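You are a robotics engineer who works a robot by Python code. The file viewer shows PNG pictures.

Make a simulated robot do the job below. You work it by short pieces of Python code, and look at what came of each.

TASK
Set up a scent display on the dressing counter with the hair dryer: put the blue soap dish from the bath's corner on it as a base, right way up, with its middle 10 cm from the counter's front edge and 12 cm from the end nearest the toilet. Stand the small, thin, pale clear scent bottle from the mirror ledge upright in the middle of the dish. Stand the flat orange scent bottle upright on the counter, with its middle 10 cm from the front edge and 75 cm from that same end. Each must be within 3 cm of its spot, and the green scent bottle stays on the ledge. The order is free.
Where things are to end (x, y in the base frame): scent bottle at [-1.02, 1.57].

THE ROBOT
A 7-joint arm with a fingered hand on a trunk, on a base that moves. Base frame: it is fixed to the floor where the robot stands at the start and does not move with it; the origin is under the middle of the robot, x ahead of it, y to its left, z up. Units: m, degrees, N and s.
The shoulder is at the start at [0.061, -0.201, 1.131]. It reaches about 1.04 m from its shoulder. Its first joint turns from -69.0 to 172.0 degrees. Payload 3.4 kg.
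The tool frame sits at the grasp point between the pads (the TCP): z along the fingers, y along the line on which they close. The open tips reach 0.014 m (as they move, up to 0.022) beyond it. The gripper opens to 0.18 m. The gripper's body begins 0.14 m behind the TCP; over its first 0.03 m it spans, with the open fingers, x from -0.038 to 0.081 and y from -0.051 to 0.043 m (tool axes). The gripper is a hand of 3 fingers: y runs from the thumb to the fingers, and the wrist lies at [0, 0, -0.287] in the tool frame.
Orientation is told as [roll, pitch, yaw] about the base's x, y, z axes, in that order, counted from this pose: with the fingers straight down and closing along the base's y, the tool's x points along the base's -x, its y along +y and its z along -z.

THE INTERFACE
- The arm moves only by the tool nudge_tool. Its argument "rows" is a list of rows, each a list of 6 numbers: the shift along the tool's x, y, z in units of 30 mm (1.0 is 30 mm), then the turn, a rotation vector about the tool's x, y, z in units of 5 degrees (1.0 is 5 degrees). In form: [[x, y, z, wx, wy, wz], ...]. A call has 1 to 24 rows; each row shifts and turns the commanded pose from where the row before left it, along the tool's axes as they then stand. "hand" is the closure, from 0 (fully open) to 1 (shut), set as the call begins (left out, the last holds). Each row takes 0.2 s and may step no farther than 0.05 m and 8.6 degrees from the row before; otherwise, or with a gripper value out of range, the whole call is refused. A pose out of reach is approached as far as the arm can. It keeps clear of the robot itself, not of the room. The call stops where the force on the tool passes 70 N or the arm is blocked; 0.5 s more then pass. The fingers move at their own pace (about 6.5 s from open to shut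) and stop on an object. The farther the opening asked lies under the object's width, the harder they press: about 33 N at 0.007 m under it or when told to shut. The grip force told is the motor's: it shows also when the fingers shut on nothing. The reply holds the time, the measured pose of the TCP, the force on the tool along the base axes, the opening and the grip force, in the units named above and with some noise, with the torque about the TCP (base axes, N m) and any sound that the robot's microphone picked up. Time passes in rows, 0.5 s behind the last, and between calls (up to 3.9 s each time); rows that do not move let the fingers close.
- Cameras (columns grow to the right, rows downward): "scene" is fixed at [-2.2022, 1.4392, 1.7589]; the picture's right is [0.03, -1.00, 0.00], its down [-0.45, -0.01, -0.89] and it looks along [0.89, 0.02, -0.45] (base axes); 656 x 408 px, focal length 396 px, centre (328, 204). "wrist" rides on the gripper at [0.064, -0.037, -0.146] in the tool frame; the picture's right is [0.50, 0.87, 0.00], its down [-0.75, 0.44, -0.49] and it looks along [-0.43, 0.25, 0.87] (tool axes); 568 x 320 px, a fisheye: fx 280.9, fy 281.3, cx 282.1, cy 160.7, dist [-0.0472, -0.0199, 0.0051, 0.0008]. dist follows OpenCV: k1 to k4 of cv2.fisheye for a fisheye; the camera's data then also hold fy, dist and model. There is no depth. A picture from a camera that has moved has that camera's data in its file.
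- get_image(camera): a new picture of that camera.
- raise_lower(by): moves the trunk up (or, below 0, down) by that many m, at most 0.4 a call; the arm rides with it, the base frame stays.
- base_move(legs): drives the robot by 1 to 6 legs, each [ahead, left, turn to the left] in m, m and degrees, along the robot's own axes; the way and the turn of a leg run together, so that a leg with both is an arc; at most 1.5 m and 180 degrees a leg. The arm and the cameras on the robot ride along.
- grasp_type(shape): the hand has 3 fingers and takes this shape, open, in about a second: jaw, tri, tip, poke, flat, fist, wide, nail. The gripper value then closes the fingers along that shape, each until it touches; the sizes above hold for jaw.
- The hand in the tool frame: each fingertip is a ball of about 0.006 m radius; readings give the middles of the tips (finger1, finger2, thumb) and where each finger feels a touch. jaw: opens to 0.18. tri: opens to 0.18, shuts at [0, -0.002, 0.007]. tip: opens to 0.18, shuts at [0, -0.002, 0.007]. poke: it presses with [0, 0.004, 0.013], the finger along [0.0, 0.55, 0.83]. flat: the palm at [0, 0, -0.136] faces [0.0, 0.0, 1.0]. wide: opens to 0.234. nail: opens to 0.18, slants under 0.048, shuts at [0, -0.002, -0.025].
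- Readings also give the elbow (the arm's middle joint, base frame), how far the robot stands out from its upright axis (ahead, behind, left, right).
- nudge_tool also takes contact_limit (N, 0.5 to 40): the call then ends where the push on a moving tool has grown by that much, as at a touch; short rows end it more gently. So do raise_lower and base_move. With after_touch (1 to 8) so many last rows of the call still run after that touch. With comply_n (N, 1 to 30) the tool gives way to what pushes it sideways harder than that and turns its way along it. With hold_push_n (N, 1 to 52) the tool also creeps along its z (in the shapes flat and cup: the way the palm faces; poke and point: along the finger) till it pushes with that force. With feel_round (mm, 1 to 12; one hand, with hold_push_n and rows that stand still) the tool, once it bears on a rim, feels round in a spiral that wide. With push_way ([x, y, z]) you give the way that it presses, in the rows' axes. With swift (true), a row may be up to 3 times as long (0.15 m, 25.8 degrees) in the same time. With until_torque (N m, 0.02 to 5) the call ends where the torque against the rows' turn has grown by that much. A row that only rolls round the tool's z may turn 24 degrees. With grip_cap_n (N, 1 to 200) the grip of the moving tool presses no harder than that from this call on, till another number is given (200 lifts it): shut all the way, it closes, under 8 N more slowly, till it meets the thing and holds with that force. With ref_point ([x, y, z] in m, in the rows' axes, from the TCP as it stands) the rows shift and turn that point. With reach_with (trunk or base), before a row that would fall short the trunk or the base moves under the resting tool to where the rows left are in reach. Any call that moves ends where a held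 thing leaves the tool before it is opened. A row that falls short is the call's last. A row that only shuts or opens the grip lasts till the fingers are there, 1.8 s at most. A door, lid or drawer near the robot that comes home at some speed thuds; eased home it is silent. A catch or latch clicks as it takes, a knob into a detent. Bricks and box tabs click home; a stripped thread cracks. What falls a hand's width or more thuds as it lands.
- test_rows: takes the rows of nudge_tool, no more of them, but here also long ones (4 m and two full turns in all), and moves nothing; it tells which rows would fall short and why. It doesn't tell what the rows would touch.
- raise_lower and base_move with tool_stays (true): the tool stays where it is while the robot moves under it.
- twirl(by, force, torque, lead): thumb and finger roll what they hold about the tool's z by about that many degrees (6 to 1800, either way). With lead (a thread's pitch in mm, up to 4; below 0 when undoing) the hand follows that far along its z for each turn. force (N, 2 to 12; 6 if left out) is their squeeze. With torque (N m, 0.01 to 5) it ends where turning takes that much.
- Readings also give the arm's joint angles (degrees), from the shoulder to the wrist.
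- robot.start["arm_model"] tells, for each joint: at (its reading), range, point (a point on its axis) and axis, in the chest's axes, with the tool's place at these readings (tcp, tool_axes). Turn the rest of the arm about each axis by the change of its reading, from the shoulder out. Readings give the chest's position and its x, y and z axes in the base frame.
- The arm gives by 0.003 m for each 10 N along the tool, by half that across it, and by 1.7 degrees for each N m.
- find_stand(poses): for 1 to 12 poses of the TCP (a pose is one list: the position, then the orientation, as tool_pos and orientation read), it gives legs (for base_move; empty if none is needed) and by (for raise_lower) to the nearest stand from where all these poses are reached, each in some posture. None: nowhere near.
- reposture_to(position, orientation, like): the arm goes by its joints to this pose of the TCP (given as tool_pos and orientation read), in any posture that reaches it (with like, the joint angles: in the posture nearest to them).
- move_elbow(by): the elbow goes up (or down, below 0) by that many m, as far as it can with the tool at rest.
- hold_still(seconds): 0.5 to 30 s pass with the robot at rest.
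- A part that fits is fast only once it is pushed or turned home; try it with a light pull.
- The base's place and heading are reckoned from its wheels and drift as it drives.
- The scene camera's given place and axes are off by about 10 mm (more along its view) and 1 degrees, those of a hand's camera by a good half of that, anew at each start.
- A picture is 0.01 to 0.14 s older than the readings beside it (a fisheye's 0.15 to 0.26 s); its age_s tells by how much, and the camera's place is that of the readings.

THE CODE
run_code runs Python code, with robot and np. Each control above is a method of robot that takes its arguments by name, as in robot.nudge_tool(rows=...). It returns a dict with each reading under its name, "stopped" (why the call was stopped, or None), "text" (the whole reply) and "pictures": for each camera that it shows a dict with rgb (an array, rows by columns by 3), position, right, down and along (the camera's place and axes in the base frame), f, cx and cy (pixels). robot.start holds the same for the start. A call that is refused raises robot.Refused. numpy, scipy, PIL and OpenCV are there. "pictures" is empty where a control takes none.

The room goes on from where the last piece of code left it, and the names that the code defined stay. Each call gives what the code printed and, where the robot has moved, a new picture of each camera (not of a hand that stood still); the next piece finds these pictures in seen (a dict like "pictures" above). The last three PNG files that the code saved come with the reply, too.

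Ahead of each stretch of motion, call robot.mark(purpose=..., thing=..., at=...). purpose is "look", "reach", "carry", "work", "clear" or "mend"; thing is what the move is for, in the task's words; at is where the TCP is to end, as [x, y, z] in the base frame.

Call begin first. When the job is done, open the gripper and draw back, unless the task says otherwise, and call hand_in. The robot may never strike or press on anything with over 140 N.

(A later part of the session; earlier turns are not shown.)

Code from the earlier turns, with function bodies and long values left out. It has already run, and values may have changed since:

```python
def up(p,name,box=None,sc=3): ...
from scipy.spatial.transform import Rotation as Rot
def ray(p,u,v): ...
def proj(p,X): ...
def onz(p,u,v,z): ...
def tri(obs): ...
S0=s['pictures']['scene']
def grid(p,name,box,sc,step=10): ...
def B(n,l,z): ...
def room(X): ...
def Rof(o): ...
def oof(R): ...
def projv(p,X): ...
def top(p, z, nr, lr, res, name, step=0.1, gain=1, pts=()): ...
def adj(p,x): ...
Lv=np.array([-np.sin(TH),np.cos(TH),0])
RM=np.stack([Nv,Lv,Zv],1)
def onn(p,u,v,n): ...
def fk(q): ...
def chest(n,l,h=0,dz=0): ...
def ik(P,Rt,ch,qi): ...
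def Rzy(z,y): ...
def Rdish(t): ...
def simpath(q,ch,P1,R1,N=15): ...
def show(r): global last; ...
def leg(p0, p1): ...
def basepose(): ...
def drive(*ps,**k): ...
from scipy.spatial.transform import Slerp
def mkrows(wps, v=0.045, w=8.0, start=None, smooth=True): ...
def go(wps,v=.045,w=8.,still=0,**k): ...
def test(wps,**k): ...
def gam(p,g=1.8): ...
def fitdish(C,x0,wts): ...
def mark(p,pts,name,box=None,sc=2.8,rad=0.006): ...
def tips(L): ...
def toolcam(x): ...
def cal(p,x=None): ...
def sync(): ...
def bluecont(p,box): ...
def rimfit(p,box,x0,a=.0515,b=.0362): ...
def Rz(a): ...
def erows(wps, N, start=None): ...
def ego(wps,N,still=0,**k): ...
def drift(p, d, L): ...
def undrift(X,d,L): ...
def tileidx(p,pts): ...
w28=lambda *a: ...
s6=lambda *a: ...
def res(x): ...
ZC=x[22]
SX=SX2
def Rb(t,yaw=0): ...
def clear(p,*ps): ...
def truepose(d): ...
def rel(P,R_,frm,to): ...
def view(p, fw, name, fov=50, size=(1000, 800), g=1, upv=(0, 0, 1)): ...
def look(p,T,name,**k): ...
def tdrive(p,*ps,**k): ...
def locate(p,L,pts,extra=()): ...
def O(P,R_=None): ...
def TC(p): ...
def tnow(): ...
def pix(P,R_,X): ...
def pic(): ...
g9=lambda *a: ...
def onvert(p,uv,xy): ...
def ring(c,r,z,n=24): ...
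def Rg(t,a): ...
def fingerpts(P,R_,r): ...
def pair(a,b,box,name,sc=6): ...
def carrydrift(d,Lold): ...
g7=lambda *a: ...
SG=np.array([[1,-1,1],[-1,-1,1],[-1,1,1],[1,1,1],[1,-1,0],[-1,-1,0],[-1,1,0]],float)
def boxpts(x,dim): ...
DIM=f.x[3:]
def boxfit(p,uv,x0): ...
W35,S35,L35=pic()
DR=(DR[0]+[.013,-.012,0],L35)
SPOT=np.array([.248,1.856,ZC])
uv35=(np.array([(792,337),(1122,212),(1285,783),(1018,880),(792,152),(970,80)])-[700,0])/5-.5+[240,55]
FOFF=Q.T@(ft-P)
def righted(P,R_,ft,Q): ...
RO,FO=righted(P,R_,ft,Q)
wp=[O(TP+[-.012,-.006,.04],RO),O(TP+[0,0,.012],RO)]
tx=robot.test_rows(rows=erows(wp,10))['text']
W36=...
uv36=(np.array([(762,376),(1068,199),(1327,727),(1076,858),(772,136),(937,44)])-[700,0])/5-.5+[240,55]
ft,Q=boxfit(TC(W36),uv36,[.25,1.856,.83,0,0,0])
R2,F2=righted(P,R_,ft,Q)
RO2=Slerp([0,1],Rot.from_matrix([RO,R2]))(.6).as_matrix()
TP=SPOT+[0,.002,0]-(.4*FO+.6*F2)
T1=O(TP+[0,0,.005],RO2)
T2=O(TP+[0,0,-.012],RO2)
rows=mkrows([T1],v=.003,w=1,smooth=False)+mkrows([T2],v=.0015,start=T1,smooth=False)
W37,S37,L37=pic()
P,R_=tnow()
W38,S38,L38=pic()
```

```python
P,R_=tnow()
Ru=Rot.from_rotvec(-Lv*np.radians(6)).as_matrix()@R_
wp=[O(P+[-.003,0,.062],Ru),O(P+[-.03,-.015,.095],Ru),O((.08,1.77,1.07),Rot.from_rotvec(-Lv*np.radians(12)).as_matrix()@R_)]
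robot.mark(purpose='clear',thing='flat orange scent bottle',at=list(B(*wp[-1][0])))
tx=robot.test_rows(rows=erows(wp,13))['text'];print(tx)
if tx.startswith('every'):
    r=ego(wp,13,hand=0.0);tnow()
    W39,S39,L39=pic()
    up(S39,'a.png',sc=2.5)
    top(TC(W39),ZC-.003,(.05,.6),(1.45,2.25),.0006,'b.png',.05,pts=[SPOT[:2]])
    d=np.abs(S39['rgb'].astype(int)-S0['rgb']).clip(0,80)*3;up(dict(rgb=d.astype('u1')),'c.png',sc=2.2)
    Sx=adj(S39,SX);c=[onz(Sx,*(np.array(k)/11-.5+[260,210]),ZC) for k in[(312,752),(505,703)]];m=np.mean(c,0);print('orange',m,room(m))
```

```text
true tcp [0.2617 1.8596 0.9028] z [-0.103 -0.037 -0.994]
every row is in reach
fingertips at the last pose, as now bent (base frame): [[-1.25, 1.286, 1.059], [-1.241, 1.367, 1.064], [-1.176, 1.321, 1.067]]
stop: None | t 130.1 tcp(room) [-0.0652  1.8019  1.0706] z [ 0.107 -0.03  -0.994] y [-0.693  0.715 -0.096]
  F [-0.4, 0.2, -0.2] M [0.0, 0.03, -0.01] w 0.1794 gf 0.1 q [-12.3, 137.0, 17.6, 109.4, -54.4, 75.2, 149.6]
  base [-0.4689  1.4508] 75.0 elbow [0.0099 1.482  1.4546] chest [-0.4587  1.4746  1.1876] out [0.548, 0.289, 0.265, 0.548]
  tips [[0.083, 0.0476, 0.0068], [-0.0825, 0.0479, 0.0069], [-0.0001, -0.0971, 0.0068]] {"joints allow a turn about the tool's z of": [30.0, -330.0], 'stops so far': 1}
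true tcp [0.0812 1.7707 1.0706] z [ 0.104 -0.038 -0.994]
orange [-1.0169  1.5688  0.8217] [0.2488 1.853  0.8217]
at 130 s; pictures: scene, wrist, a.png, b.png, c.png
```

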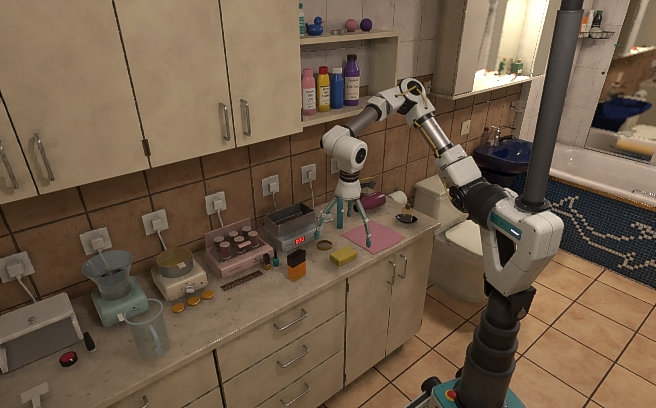

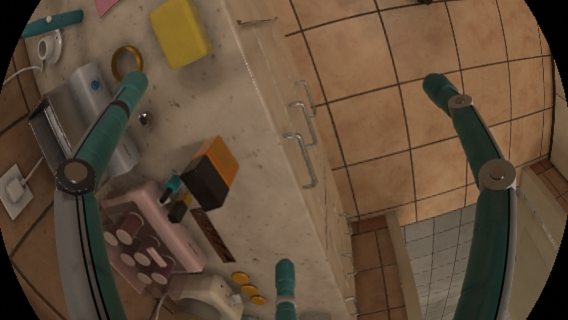

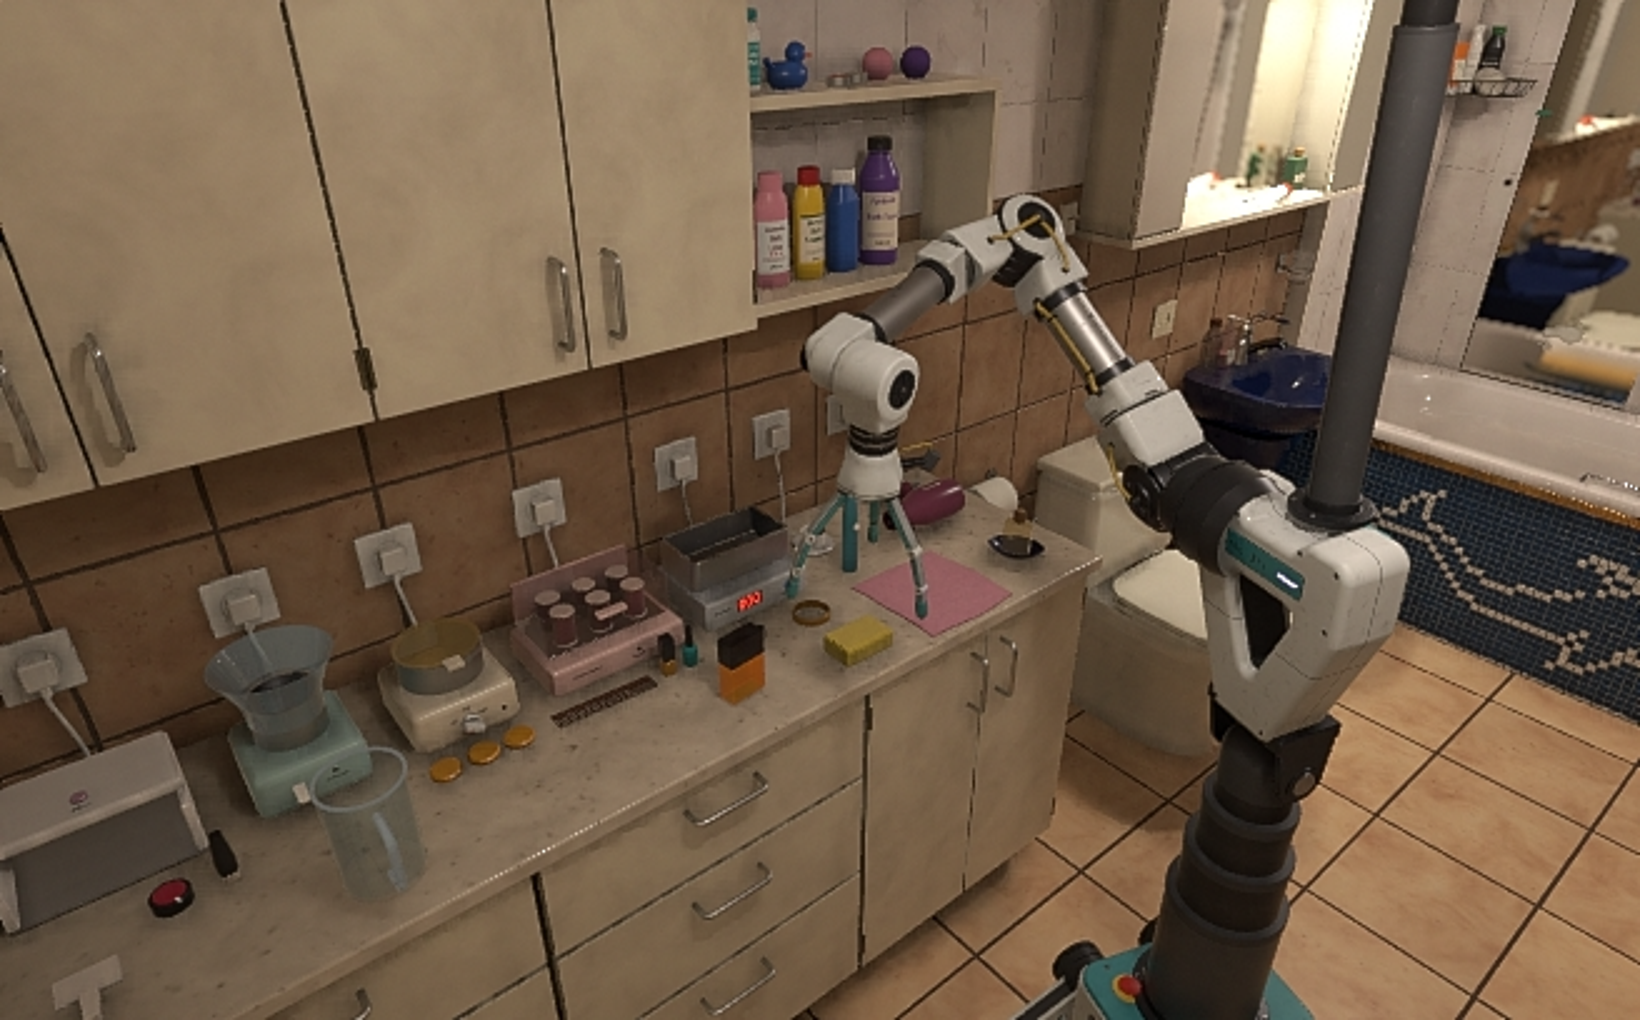

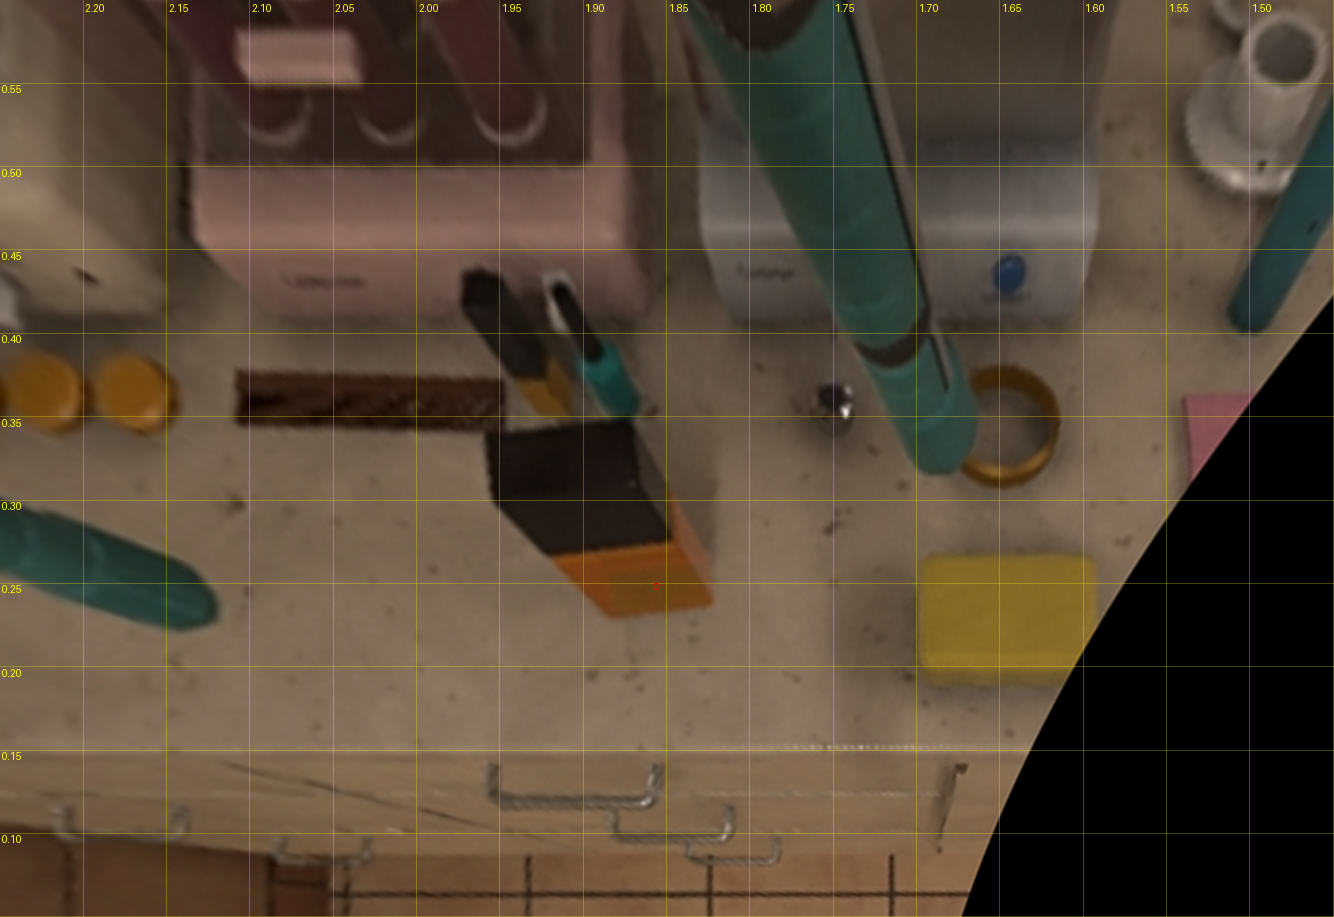

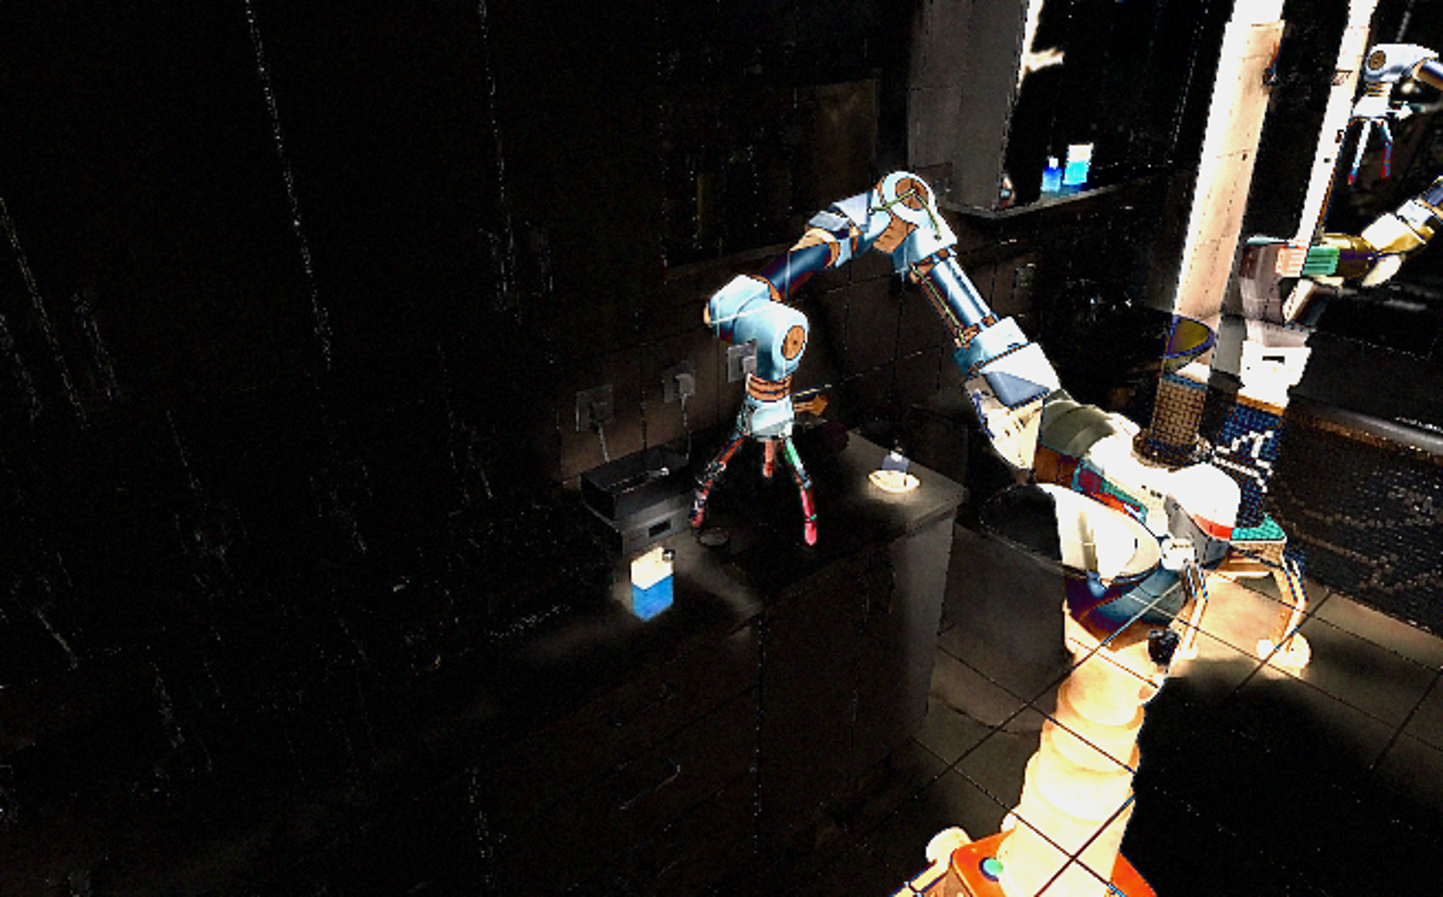

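Request:
hand_in()

```text
Handed in.
```

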